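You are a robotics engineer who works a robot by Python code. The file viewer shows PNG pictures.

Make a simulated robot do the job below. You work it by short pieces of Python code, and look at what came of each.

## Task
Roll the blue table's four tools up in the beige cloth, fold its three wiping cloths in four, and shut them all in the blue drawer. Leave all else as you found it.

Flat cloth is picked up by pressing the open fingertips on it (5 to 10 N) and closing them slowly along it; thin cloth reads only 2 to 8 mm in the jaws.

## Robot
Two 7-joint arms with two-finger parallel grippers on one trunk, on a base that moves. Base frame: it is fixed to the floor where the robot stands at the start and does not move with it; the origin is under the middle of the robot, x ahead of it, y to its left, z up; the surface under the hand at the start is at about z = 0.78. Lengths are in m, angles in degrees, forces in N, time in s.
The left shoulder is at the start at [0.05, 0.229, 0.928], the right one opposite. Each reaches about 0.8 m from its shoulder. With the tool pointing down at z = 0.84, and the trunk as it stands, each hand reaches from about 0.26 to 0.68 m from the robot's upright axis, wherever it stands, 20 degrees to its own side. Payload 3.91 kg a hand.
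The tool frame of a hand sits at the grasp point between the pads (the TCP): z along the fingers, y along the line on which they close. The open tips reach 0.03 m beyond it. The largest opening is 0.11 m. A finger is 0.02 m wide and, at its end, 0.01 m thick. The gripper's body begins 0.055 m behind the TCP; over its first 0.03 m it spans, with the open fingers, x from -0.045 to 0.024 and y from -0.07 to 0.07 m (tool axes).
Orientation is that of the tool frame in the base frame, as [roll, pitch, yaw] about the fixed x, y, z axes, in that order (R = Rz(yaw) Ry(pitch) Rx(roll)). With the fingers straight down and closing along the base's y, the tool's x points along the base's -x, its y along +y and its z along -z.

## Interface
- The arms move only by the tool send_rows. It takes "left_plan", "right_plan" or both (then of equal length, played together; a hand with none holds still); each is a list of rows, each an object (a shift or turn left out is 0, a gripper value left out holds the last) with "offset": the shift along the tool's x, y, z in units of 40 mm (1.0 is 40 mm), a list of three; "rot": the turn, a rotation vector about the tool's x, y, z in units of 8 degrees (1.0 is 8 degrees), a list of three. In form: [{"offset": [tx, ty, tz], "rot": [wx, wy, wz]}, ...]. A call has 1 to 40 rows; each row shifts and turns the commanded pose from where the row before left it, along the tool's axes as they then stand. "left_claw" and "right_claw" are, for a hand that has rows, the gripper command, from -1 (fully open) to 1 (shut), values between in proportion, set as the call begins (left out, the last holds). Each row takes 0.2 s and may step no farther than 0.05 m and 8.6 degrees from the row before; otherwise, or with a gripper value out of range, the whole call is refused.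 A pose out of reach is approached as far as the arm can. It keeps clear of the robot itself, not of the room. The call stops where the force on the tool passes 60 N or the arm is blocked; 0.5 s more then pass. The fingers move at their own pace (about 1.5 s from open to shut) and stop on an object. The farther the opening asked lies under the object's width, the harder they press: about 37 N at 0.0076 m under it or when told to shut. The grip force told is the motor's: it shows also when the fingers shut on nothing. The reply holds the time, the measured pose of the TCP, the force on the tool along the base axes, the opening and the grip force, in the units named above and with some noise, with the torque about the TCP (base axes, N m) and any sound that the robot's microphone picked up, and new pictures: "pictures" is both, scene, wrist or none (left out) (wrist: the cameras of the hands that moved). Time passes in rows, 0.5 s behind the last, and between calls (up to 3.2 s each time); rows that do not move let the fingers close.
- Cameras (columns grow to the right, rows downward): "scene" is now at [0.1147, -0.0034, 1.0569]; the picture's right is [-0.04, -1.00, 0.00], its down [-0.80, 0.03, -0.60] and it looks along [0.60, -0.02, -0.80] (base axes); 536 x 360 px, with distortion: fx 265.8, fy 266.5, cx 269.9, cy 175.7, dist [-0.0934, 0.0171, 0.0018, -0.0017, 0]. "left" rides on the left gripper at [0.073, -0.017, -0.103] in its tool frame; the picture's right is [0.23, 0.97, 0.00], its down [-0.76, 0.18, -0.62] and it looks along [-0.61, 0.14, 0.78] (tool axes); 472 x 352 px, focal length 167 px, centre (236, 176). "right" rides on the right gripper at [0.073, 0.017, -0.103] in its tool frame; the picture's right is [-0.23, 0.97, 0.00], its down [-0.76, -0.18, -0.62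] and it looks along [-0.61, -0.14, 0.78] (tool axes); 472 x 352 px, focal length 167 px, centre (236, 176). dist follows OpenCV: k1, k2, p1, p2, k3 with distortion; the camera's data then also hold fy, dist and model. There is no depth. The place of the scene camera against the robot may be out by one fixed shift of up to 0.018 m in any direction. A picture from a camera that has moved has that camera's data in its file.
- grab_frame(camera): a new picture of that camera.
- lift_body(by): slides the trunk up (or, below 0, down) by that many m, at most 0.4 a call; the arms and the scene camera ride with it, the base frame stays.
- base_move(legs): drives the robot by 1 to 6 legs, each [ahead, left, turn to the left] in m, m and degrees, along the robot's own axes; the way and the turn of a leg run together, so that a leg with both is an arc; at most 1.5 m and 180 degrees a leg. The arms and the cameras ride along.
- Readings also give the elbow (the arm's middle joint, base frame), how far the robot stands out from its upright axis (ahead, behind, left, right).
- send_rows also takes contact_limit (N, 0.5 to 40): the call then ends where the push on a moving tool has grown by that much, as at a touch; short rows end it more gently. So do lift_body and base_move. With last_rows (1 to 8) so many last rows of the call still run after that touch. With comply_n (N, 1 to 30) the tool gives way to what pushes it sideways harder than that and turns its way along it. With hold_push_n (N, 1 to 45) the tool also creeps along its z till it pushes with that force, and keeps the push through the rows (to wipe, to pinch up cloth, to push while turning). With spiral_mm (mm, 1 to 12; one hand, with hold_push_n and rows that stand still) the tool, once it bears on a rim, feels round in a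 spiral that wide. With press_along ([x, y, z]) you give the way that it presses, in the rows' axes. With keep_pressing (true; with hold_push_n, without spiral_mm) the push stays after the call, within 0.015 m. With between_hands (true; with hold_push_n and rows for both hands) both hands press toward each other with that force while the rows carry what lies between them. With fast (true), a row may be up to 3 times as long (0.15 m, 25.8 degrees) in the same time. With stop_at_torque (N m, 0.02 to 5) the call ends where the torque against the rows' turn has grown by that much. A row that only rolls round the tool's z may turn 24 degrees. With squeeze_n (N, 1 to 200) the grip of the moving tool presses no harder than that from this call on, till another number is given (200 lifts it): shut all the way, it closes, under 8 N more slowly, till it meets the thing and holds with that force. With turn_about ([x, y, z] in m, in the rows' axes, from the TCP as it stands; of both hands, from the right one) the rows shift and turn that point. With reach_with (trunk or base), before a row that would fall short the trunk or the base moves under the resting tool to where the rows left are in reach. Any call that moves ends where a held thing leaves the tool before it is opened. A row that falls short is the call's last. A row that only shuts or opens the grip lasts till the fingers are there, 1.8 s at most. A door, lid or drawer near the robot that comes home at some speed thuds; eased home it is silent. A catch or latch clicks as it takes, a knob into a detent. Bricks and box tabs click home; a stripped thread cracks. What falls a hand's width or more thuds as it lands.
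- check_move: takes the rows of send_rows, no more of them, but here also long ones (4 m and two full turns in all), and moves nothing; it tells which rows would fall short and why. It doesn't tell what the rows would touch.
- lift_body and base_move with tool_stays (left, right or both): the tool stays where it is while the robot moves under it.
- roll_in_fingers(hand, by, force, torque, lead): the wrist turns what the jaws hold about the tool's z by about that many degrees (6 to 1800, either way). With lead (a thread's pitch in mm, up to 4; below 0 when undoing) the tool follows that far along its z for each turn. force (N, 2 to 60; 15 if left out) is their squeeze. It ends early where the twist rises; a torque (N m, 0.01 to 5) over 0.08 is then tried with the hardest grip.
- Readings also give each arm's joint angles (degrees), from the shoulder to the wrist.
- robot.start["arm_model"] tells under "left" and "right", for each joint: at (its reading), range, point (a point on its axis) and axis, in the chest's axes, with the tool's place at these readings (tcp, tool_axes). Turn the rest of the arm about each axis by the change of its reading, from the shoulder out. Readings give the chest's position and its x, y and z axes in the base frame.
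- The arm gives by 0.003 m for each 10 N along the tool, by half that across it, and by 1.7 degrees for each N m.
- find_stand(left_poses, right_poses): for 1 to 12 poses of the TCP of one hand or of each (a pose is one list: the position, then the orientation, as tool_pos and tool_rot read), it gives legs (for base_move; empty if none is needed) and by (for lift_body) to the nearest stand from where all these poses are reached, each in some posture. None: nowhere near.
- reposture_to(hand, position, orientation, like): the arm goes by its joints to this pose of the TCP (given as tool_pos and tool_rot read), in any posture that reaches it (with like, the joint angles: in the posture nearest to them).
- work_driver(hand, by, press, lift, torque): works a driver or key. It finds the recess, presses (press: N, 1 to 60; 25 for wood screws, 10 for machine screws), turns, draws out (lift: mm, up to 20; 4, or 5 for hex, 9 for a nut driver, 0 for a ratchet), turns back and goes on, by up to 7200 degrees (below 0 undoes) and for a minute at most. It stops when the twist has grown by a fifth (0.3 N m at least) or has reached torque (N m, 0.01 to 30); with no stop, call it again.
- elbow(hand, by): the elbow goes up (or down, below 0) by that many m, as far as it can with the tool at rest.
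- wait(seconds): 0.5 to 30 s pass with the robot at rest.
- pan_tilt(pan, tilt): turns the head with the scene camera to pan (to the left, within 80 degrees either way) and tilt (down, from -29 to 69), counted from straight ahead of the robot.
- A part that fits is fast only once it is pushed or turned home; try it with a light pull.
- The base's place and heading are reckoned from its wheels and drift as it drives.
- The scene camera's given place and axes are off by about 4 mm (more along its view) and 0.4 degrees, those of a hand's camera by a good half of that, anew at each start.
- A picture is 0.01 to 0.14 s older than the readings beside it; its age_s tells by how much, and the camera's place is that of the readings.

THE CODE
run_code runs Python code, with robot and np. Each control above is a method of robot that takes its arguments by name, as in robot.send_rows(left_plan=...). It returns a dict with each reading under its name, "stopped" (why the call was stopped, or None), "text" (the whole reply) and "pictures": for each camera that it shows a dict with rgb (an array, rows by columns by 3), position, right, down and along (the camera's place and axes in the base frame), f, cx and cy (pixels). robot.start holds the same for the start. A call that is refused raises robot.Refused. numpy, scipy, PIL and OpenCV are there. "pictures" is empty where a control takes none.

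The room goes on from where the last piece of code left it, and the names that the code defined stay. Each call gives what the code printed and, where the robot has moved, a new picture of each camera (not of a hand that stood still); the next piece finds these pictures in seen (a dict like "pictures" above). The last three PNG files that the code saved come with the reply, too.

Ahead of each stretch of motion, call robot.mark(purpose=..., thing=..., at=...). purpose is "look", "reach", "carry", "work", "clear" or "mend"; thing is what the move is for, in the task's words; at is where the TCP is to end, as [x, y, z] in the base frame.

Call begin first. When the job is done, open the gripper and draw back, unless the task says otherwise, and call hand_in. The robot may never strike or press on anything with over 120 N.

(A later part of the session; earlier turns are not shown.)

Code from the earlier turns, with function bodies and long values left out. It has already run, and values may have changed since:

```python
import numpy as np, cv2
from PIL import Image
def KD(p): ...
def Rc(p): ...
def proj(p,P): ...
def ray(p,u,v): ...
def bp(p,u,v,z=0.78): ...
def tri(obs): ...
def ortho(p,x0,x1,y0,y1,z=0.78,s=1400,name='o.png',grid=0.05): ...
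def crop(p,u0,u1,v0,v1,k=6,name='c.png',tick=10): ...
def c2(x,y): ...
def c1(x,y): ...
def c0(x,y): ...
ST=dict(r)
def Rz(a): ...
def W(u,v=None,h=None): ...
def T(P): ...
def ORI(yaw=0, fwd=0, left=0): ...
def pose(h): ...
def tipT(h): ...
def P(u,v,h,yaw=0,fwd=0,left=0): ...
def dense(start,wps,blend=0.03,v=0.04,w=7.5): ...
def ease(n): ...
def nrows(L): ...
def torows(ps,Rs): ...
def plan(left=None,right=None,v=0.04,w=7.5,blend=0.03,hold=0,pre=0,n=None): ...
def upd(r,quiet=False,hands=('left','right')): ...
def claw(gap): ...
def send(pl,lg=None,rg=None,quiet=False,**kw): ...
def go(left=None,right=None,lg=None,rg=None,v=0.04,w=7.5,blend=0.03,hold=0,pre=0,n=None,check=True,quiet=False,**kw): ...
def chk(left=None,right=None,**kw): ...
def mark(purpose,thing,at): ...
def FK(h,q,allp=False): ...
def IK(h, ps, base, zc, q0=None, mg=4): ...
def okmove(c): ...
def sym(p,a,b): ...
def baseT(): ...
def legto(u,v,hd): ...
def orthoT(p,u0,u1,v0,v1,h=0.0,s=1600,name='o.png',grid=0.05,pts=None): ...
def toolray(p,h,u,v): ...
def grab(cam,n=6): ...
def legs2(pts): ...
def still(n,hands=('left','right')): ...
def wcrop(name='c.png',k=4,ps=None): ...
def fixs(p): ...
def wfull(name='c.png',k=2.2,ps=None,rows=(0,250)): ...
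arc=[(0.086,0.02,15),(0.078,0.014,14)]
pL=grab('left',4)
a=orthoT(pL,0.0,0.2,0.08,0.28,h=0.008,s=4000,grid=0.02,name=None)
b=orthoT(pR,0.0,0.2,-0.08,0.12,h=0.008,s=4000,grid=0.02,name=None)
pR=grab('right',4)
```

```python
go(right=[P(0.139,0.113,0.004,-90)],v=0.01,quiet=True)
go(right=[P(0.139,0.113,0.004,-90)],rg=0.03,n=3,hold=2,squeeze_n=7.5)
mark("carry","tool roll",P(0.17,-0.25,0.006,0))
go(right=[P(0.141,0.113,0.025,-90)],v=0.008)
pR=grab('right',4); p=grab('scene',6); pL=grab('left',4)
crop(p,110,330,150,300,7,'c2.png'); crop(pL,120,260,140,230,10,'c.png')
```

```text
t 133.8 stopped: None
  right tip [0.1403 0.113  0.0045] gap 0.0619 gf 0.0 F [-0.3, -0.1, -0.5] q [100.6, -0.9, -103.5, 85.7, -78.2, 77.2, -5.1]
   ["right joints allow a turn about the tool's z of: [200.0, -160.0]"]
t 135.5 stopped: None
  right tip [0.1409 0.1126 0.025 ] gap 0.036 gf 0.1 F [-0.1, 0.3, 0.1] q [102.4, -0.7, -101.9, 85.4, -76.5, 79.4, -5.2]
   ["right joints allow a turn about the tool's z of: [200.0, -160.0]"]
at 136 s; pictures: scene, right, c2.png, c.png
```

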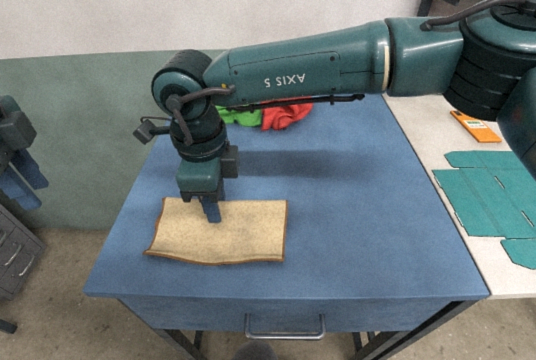

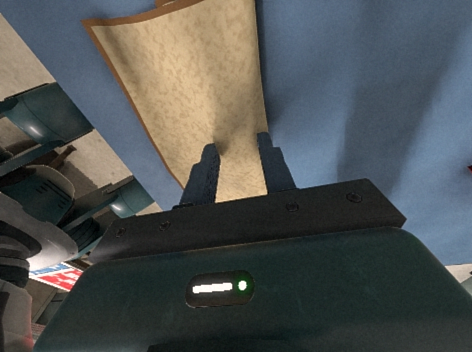

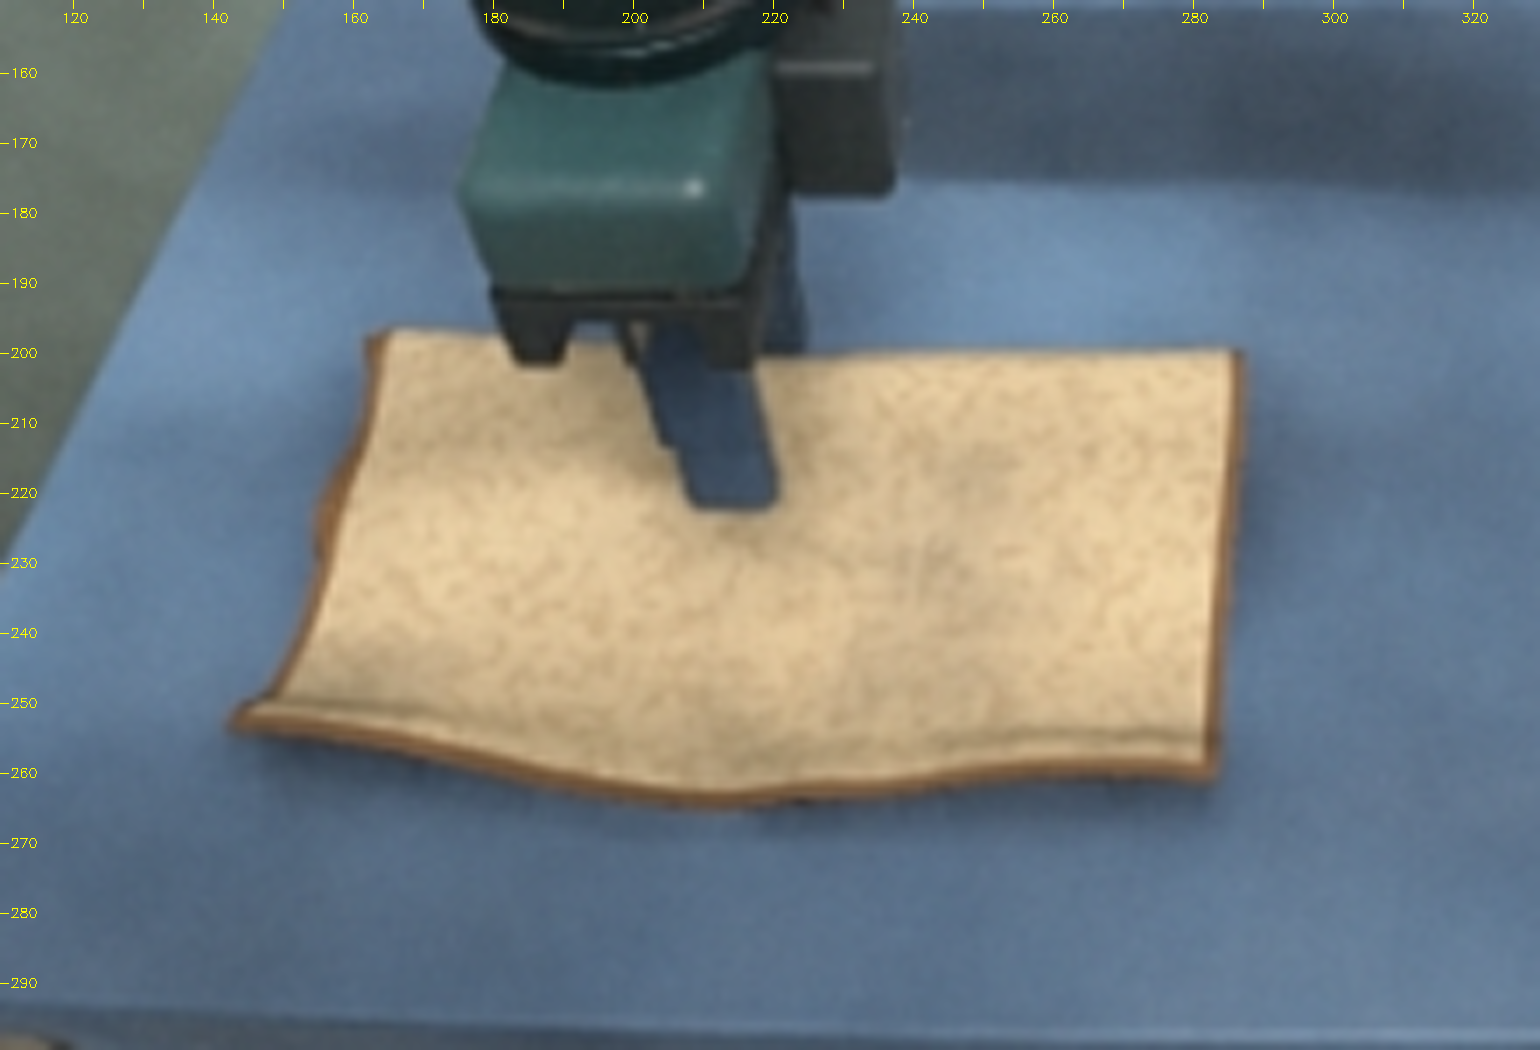

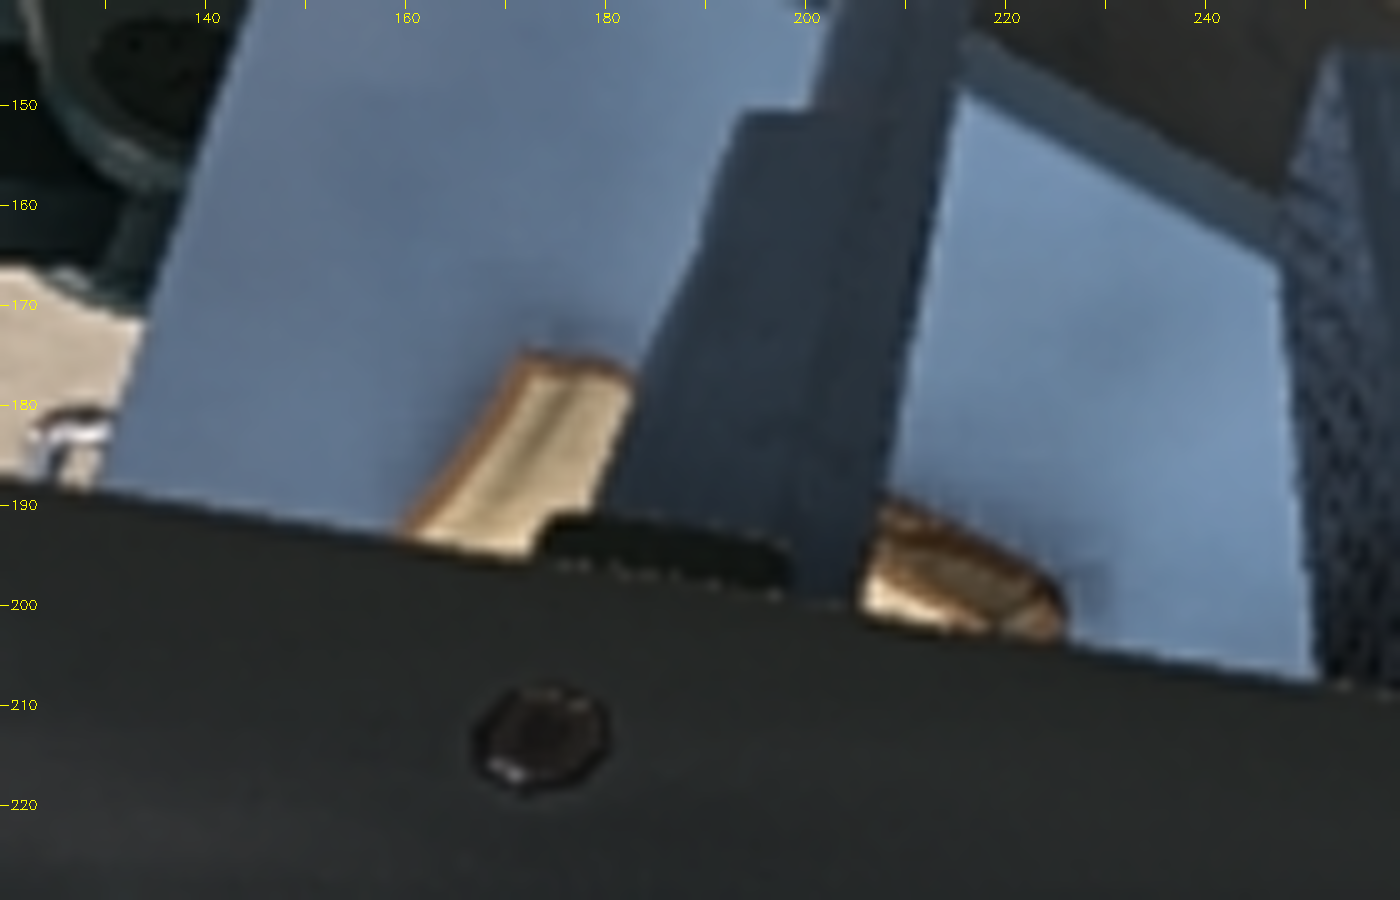

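```python
def shut(hands,sq,n=4,gap=0.0,maxit=8,**kw):
    g={('lg' if h=='left' else 'rg'):gap for h in hands}
    send(still(n,hands),squeeze_n=sq,quiet=True,**g,**kw)
    for i in range(maxit):
        if all(ST[h+'_gripper_force']>0.55*min(sq,20) or ST[h+'_finger_gap']<gap+0.001 for h in hands): break
        send(still(2,hands),quiet=True,**kw)
    print('shut',[(h,ST[h+'_finger_gap'],ST[h+'_gripper_force'],tipT(h),ST[h+'_ft_force']) for h in hands])
mark("mend","tool roll",P(0.14,0.113,0.004,-90))
go(right=[P(0.14,0.113,0.028,-90)],rg=0.075,n=3,squeeze_n=200,quiet=True)
go(right=[P(0.14,0.113,0.0035,-90)],v=0.01)
shut(['right'],7.5,n=8)
pR=grab('right',4); p=grab('scene',6); pL=grab('left',4)
crop(p,110,330,150,300,7,'c2.png')
```

```text
t 137.7 stopped: None
  right tip [0.1391 0.1136 0.0038] gap 0.0749 gf 0.1 F [0.2, -0.2, 0.0] q [100.9, -1.1, -104.1, 85.4, -77.3, 76.6, -5.2]
   ["right joints allow a turn about the tool's z of: [200.0, -160.0]"]
shut [('right', 0.0407, 6.7, array([0.1395, 0.1137, 0.0044]), [-0.1, -0.1, 1.8])]
at 142 s; pictures: scene, right, c2.png
```

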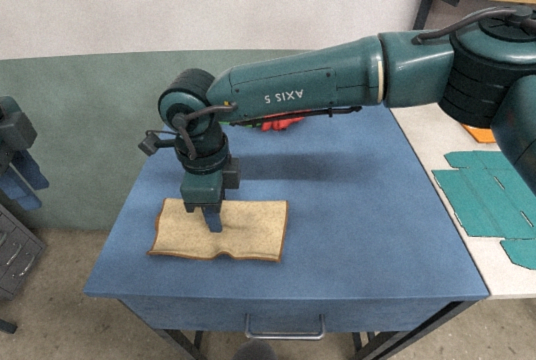

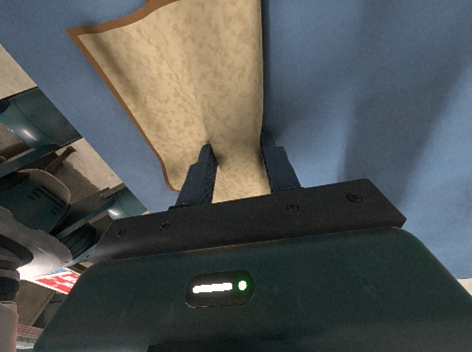

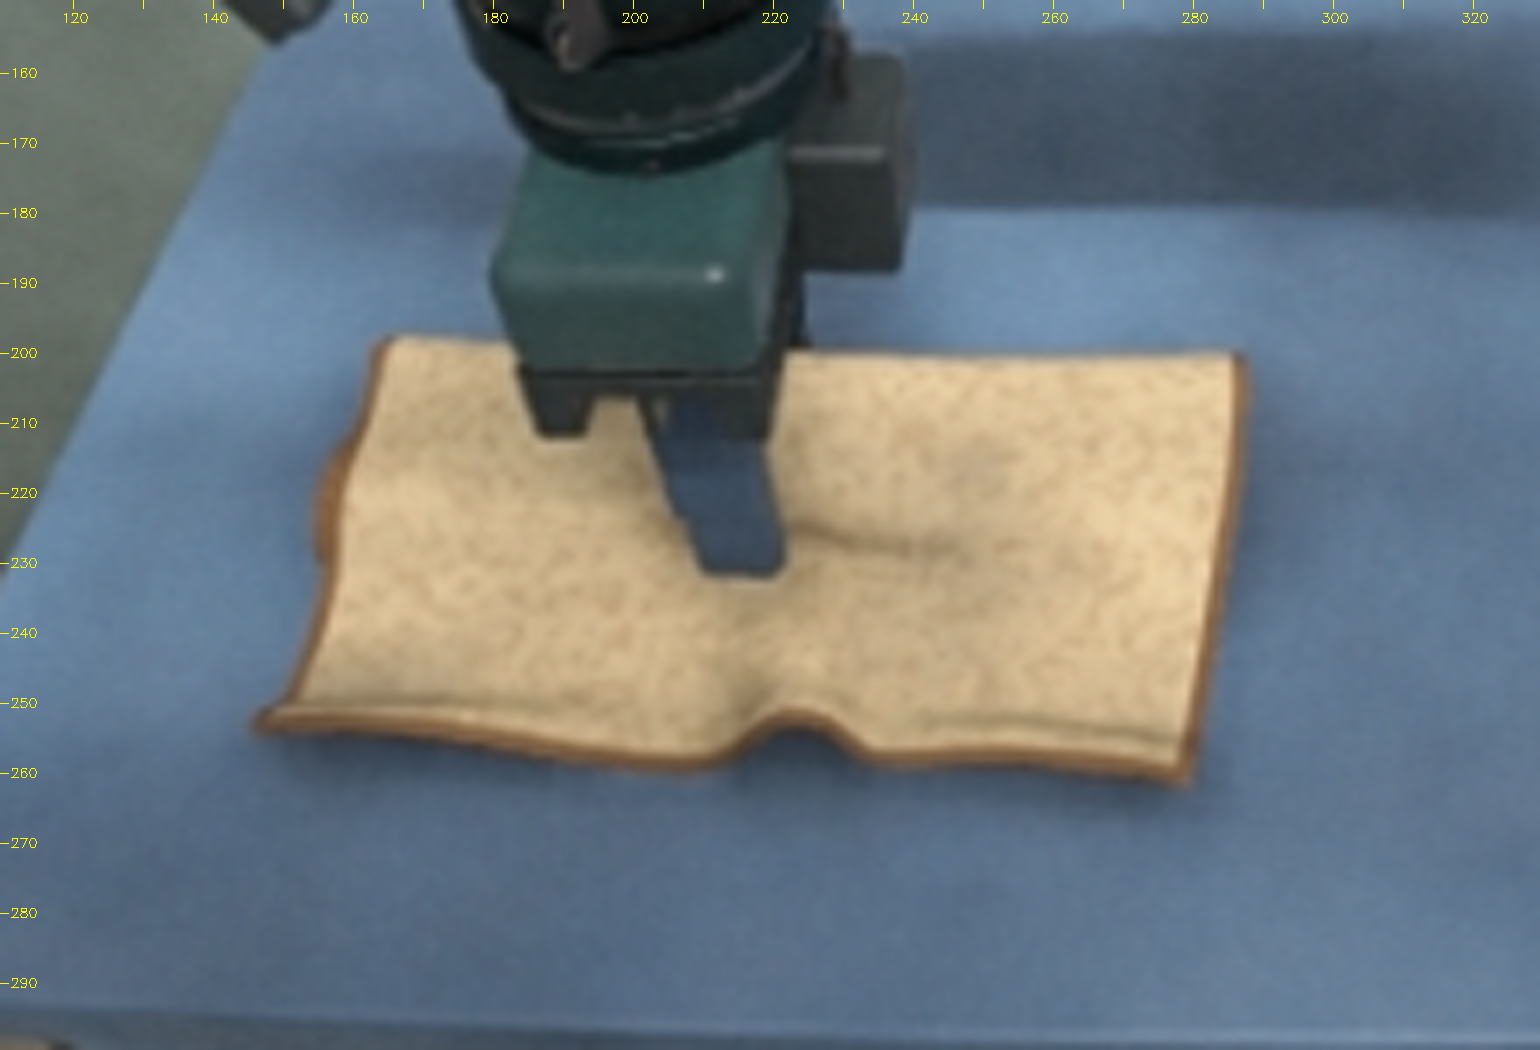

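```python
mark("carry","tool roll",P(0.17,-0.25,0.006,0))
go(right=[P(0.141,0.113,0.03,-90)],v=0.008)
print(ST['right_ft_force'])
pR=grab('right',4); p=grab('scene',6); pL=grab('left',4)
crop(p,110,330,150,300,7,'c2.png'); crop(pL,120,260,140,230,10,'c.png')
```

```text
t 143.6 stopped: stopped in row 5 (right hand): the held thing left the tool; the commanded pose is now the measured one
  right tip [0.1418 0.1125 0.0296] gap 0.0284 gf 0.0 F [0.5, -0.1, -0.5] q [103.2, -0.7, -102.1, 85.2, -75.6, 79.2, -5.9]
   ["right joints allow a turn about the tool's z of: [200.0, -160.0]", 'stopped in row 5 (right hand): the held thing left the tool; the commanded pose is now the measured one']
[0.5, -0.1, -0.5]
at 144 s; pictures: scene, right, c2.png, c.png
```

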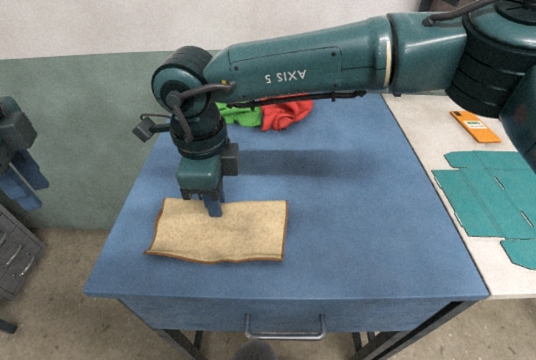

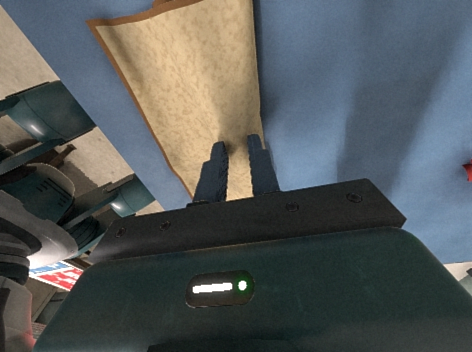

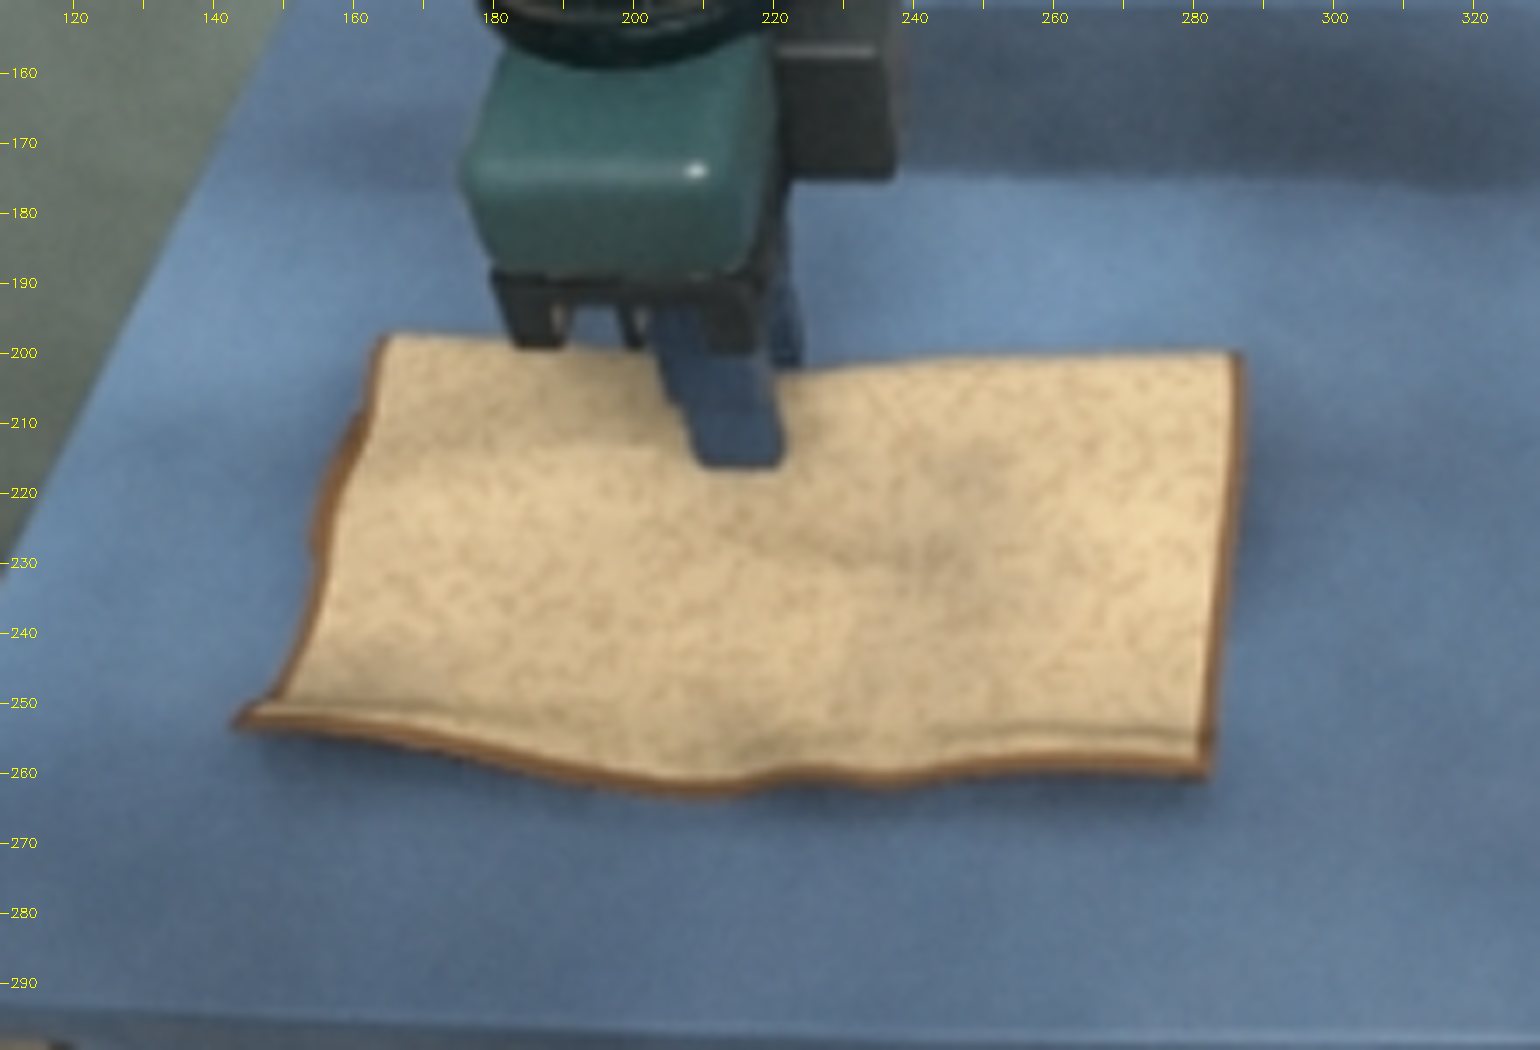

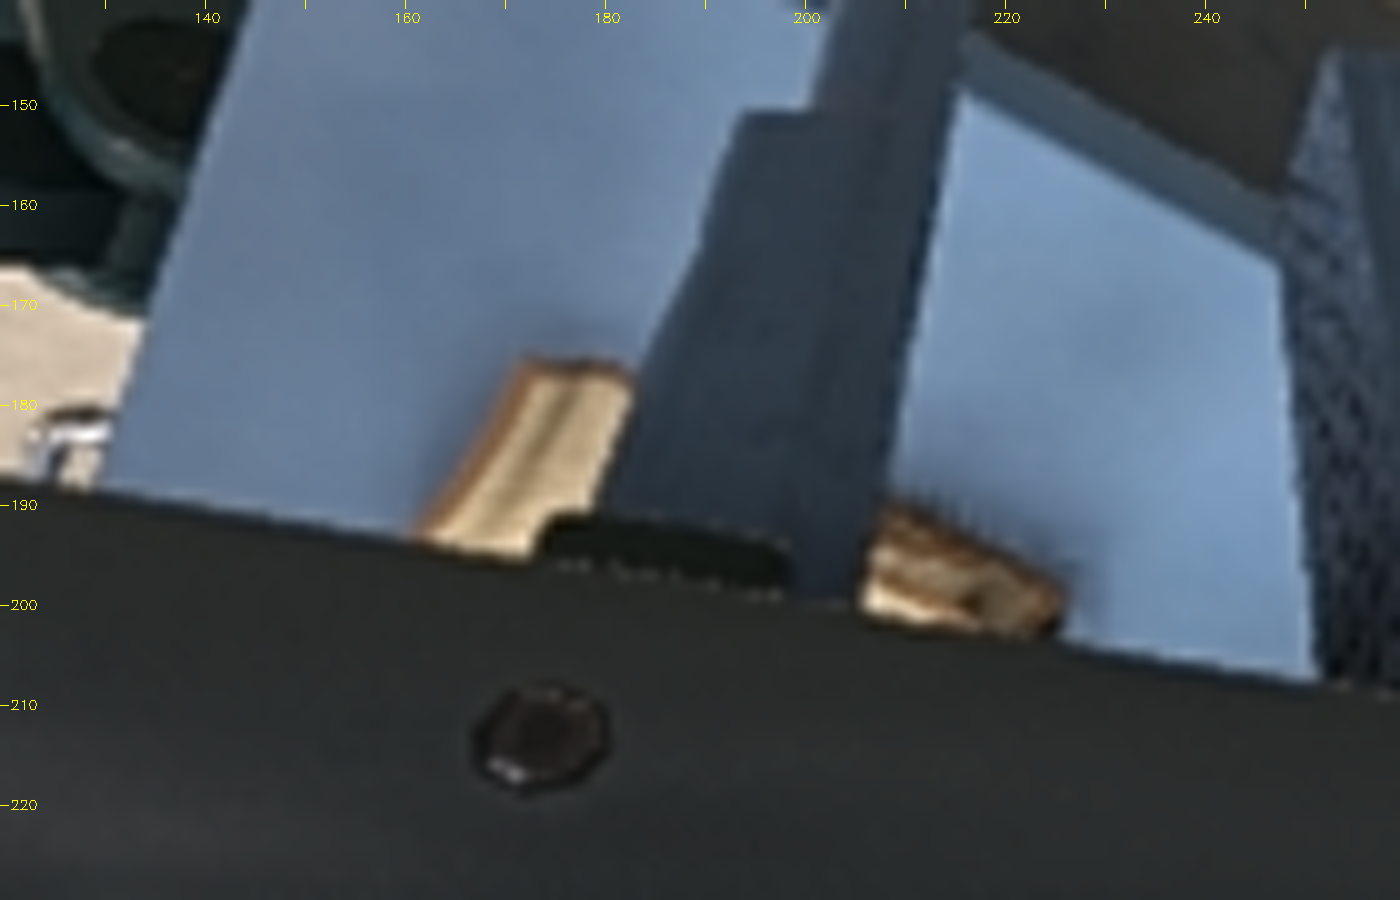

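```python
mark("mend","tool roll",P(0.138,0.113,0.0,-90))
go(right=[P(0.138,0.113,0.03,-90)],rg=0.068,n=3,squeeze_n=200,quiet=True)
go(right=[P(0.138,0.113,0.003,-90)],v=0.01)
send(still(3,['right']),hold_push_n=6)
shut(['right'],7.5,n=10,hold_push_n=6)
shut(['right'],18,n=3,hold_push_n=4)
pR=grab('right',4); p=grab('scene',6); pL=grab('left',4)
crop(p,110,330,150,300,7,'c2.png'); crop(pL,120,260,140,230,10,'c.png')
```

```text
t 146.1 stopped: None
  right tip [0.1382 0.1125 0.0034] gap 0.068 gf 0.1 F [-0.4, -0.3, 0.3] q [100.9, -1.0, -104.1, 86.0, -77.9, 76.7, -4.7]
   ["right joints allow a turn about the tool's z of: [200.0, -160.0]"]
t 146.9 stopped: None
  right tip [0.1382 0.112  0.0013] gap 0.068 gf 0.1 F [0.0, -1.7, 9.3] q [100.6, -1.0, -104.2, 85.8, -78.0, 76.6, -4.9]
   ["right joints allow a turn about the tool's z of: [200.0, -160.0]"]
shut [('right', 0.0274, 9.0, array([0.1375, 0.1131, 0.0017]), [-0.3, -0.7, 4.8])]
shut [('right', 0.027, 17.0, array([0.1373, 0.1131, 0.0018]), [-0.2, -0.6, 4.6])]
at 153 s; pictures: scene, right, c2.png, c.png
```

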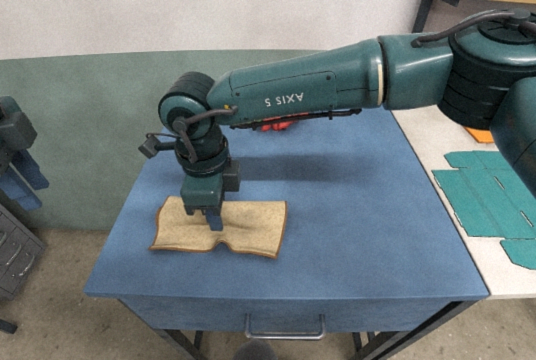

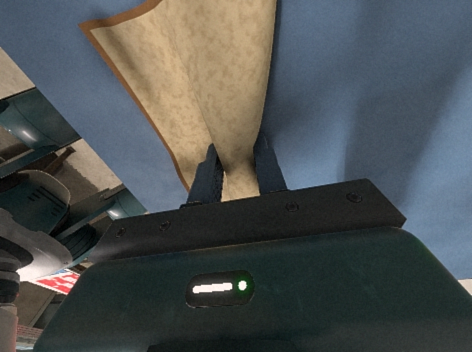

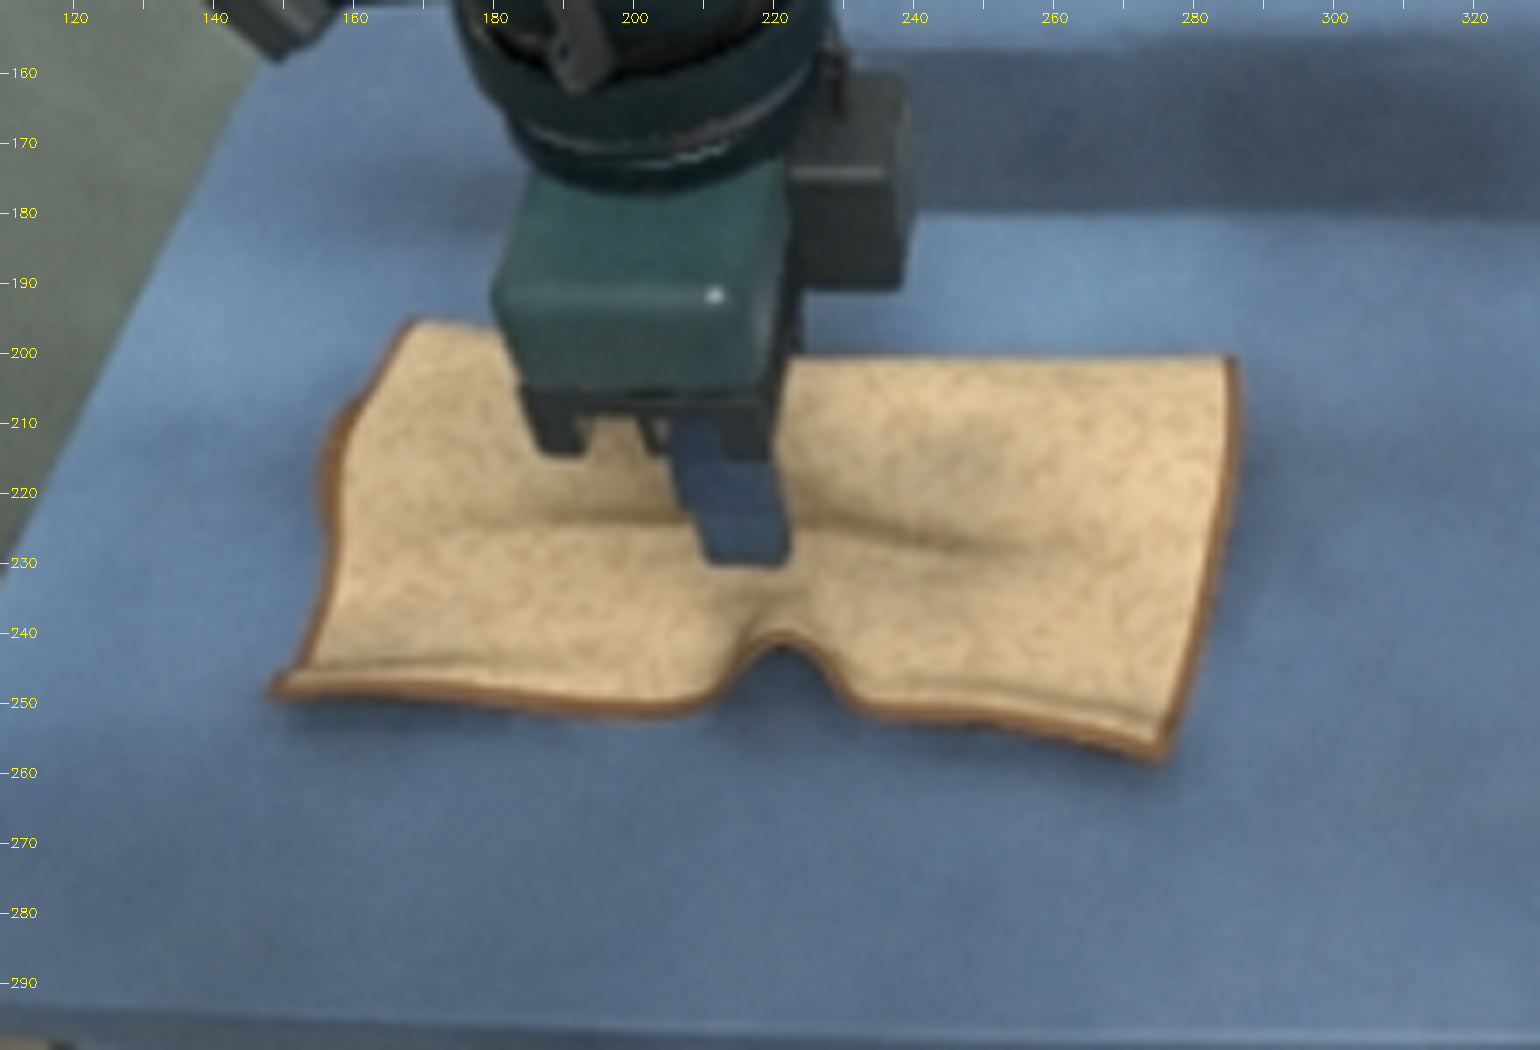

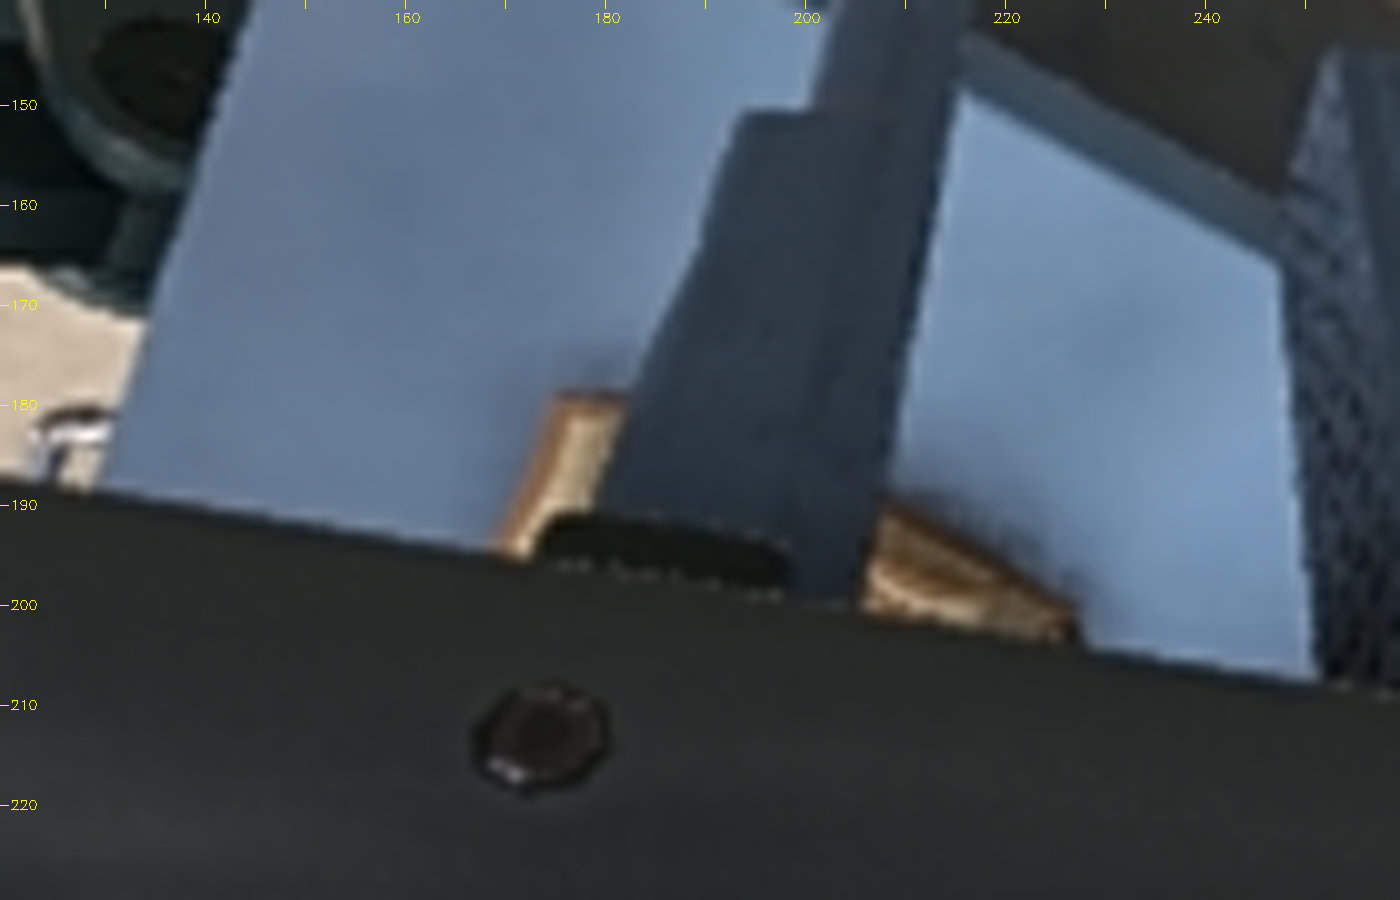

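```python
mark("carry","tool roll",P(0.17,-0.25,0.006,0))
go(right=[P(0.14,0.113,0.05,-90)],v=0.008)
pR=grab('right',4); p=grab('scene',6); pL=grab('left',4)
crop(p,110,330,140,290,7,'c2.png')
```

```text
t 154.8 stopped: None
  right tip [0.1406 0.1129 0.0484] gap 0.027 gf 16.8 F [0.1, 0.4, -0.7] q [104.6, -0.7, -100.3, 84.7, -74.3, 81.6, -6.0]
   ["right joints allow a turn about the tool's z of: [200.0, -160.0]"]
at 155 s; pictures: scene, right, c2.png
```

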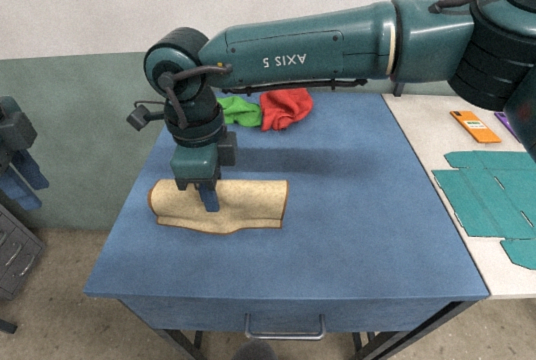

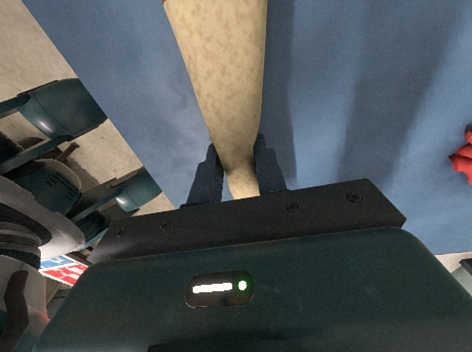

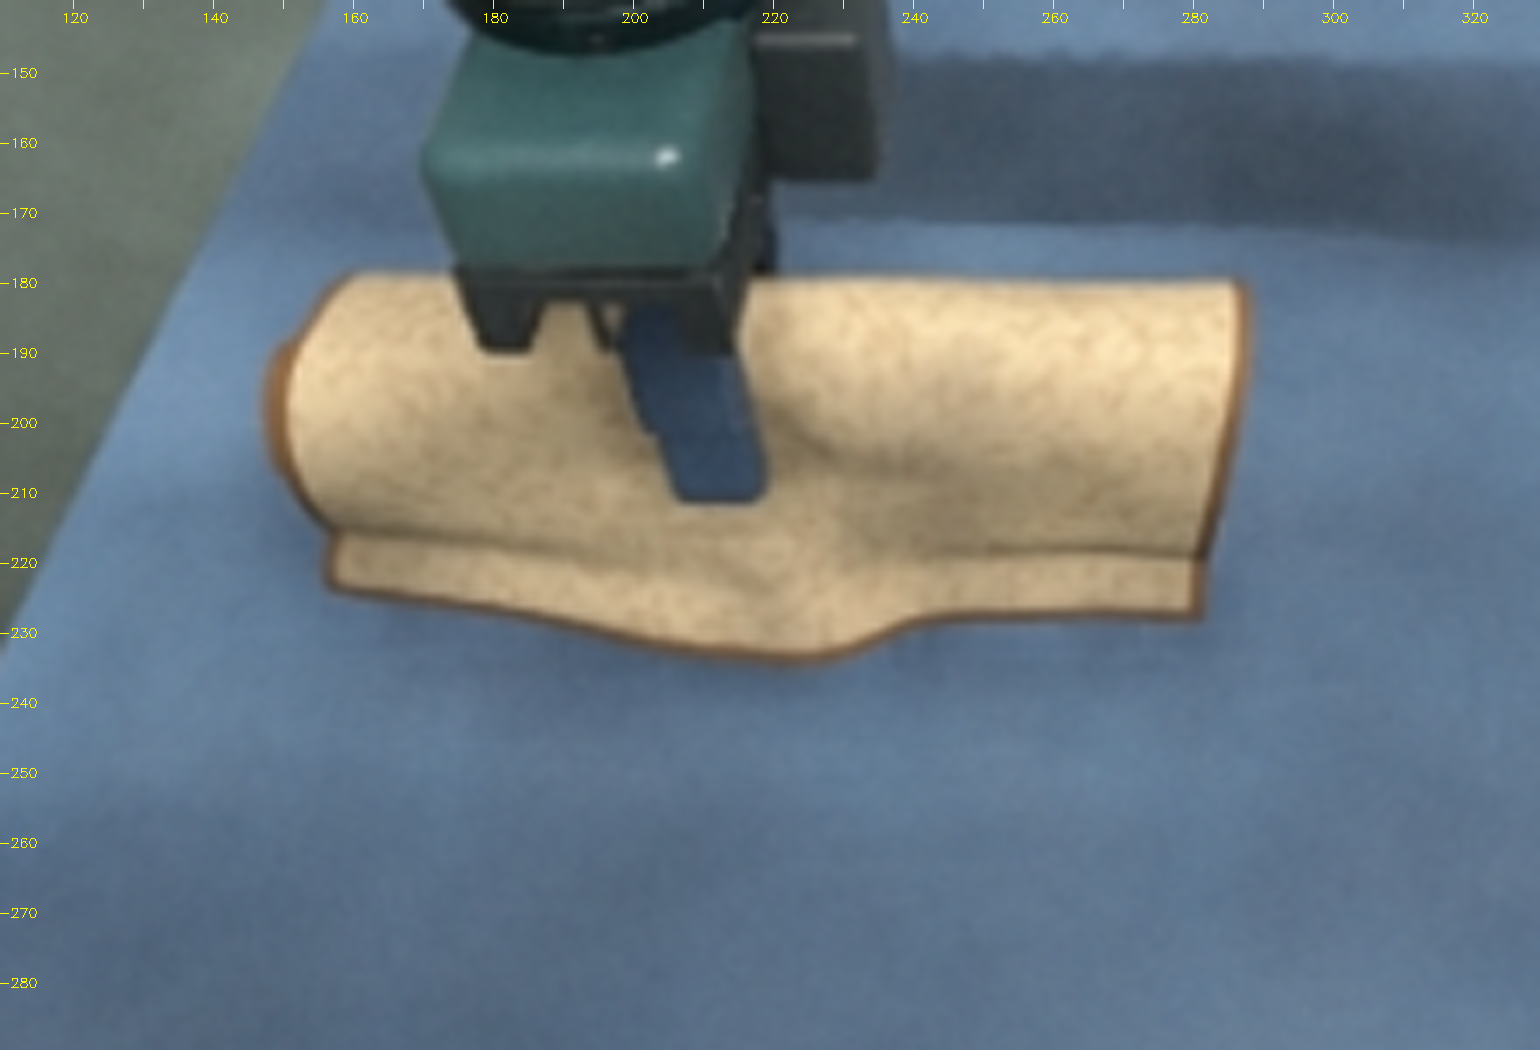

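```python
go(right=[P(0.15,0.05,0.07,-75),P(0.17,-0.12,0.07,-15,0,15),P(0.17,-0.175,0.06,0,0,30)],v=0.03,w=6,blend=0.02)
pR=grab('right',4); p=grab('scene',8)
crop(p,290,470,150,310,7,'c2.png')
```

```text
t 156.2 stopped: stopped in row 3 (right hand): the held thing left the tool; the commanded pose is now the measured one
  right tip [0.1475 0.0673 0.0639] gap 0.0018 gf 0.0 F [0.0, -0.5, 0.4] q [105.6, 8.0, -98.9, 91.9, -74.9, 83.0, -18.2]
   ["right joints allow a turn about the tool's z of: [230.0, -150.0]", 'stopped in row 3 (right hand): the held thing left the tool; the commanded pose is now the measured one']
at 156 s; pictures: scene, right, c2.png
```

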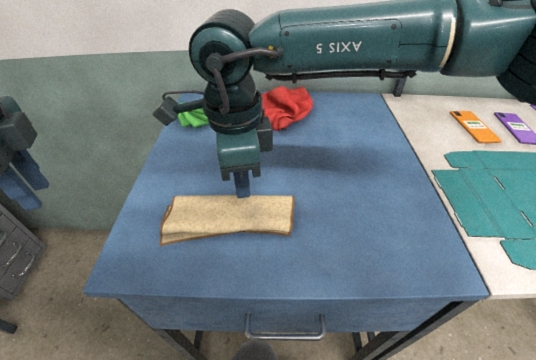

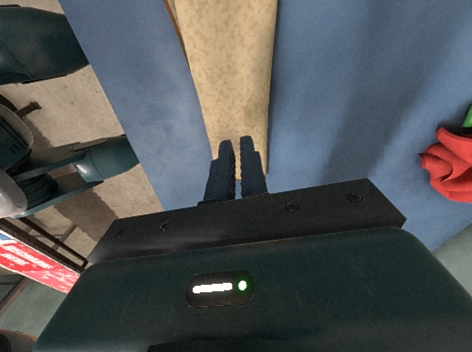

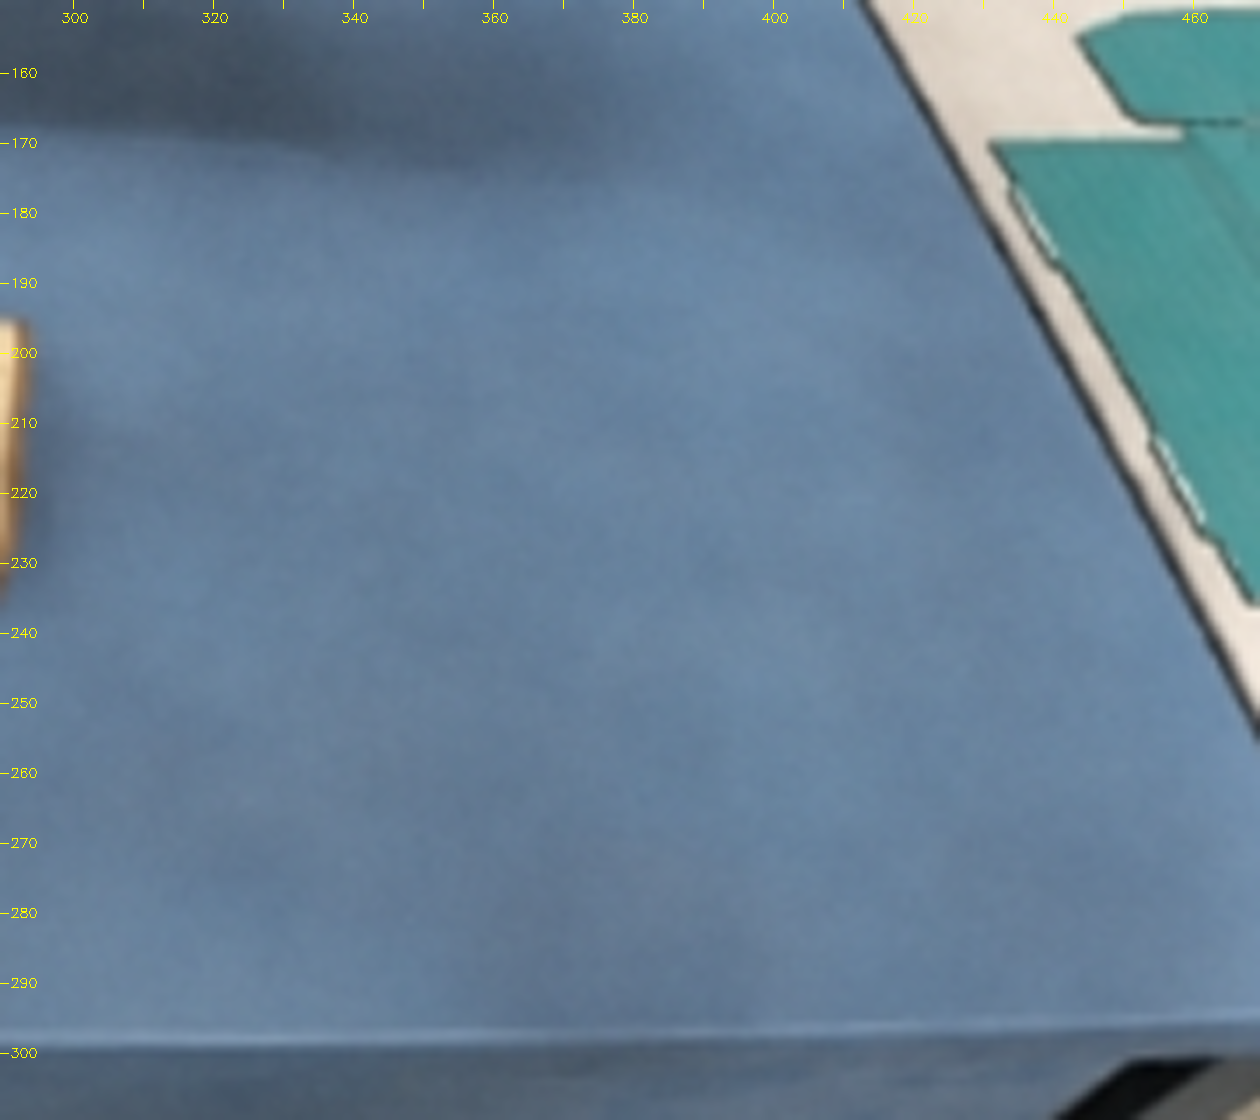

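```python
pR=grab('right',4); p=grab('scene',8); pL=grab('left',6)
crop(p,130,320,165,275,8,'c2.png'); crop(pL,140,260,150,220,12,'c.png')
orthoT(pR,0.03,0.25,-0.05,0.25,h=0.01,s=4000,grid=0.02,name='o2.png');
print(tipT('left'),tipT('right'))
```

```text
[0.0999 0.3601 0.0997] [0.1475 0.0673 0.0639]
at 156 s; pictures: c2.png, c.png, o2.png
```

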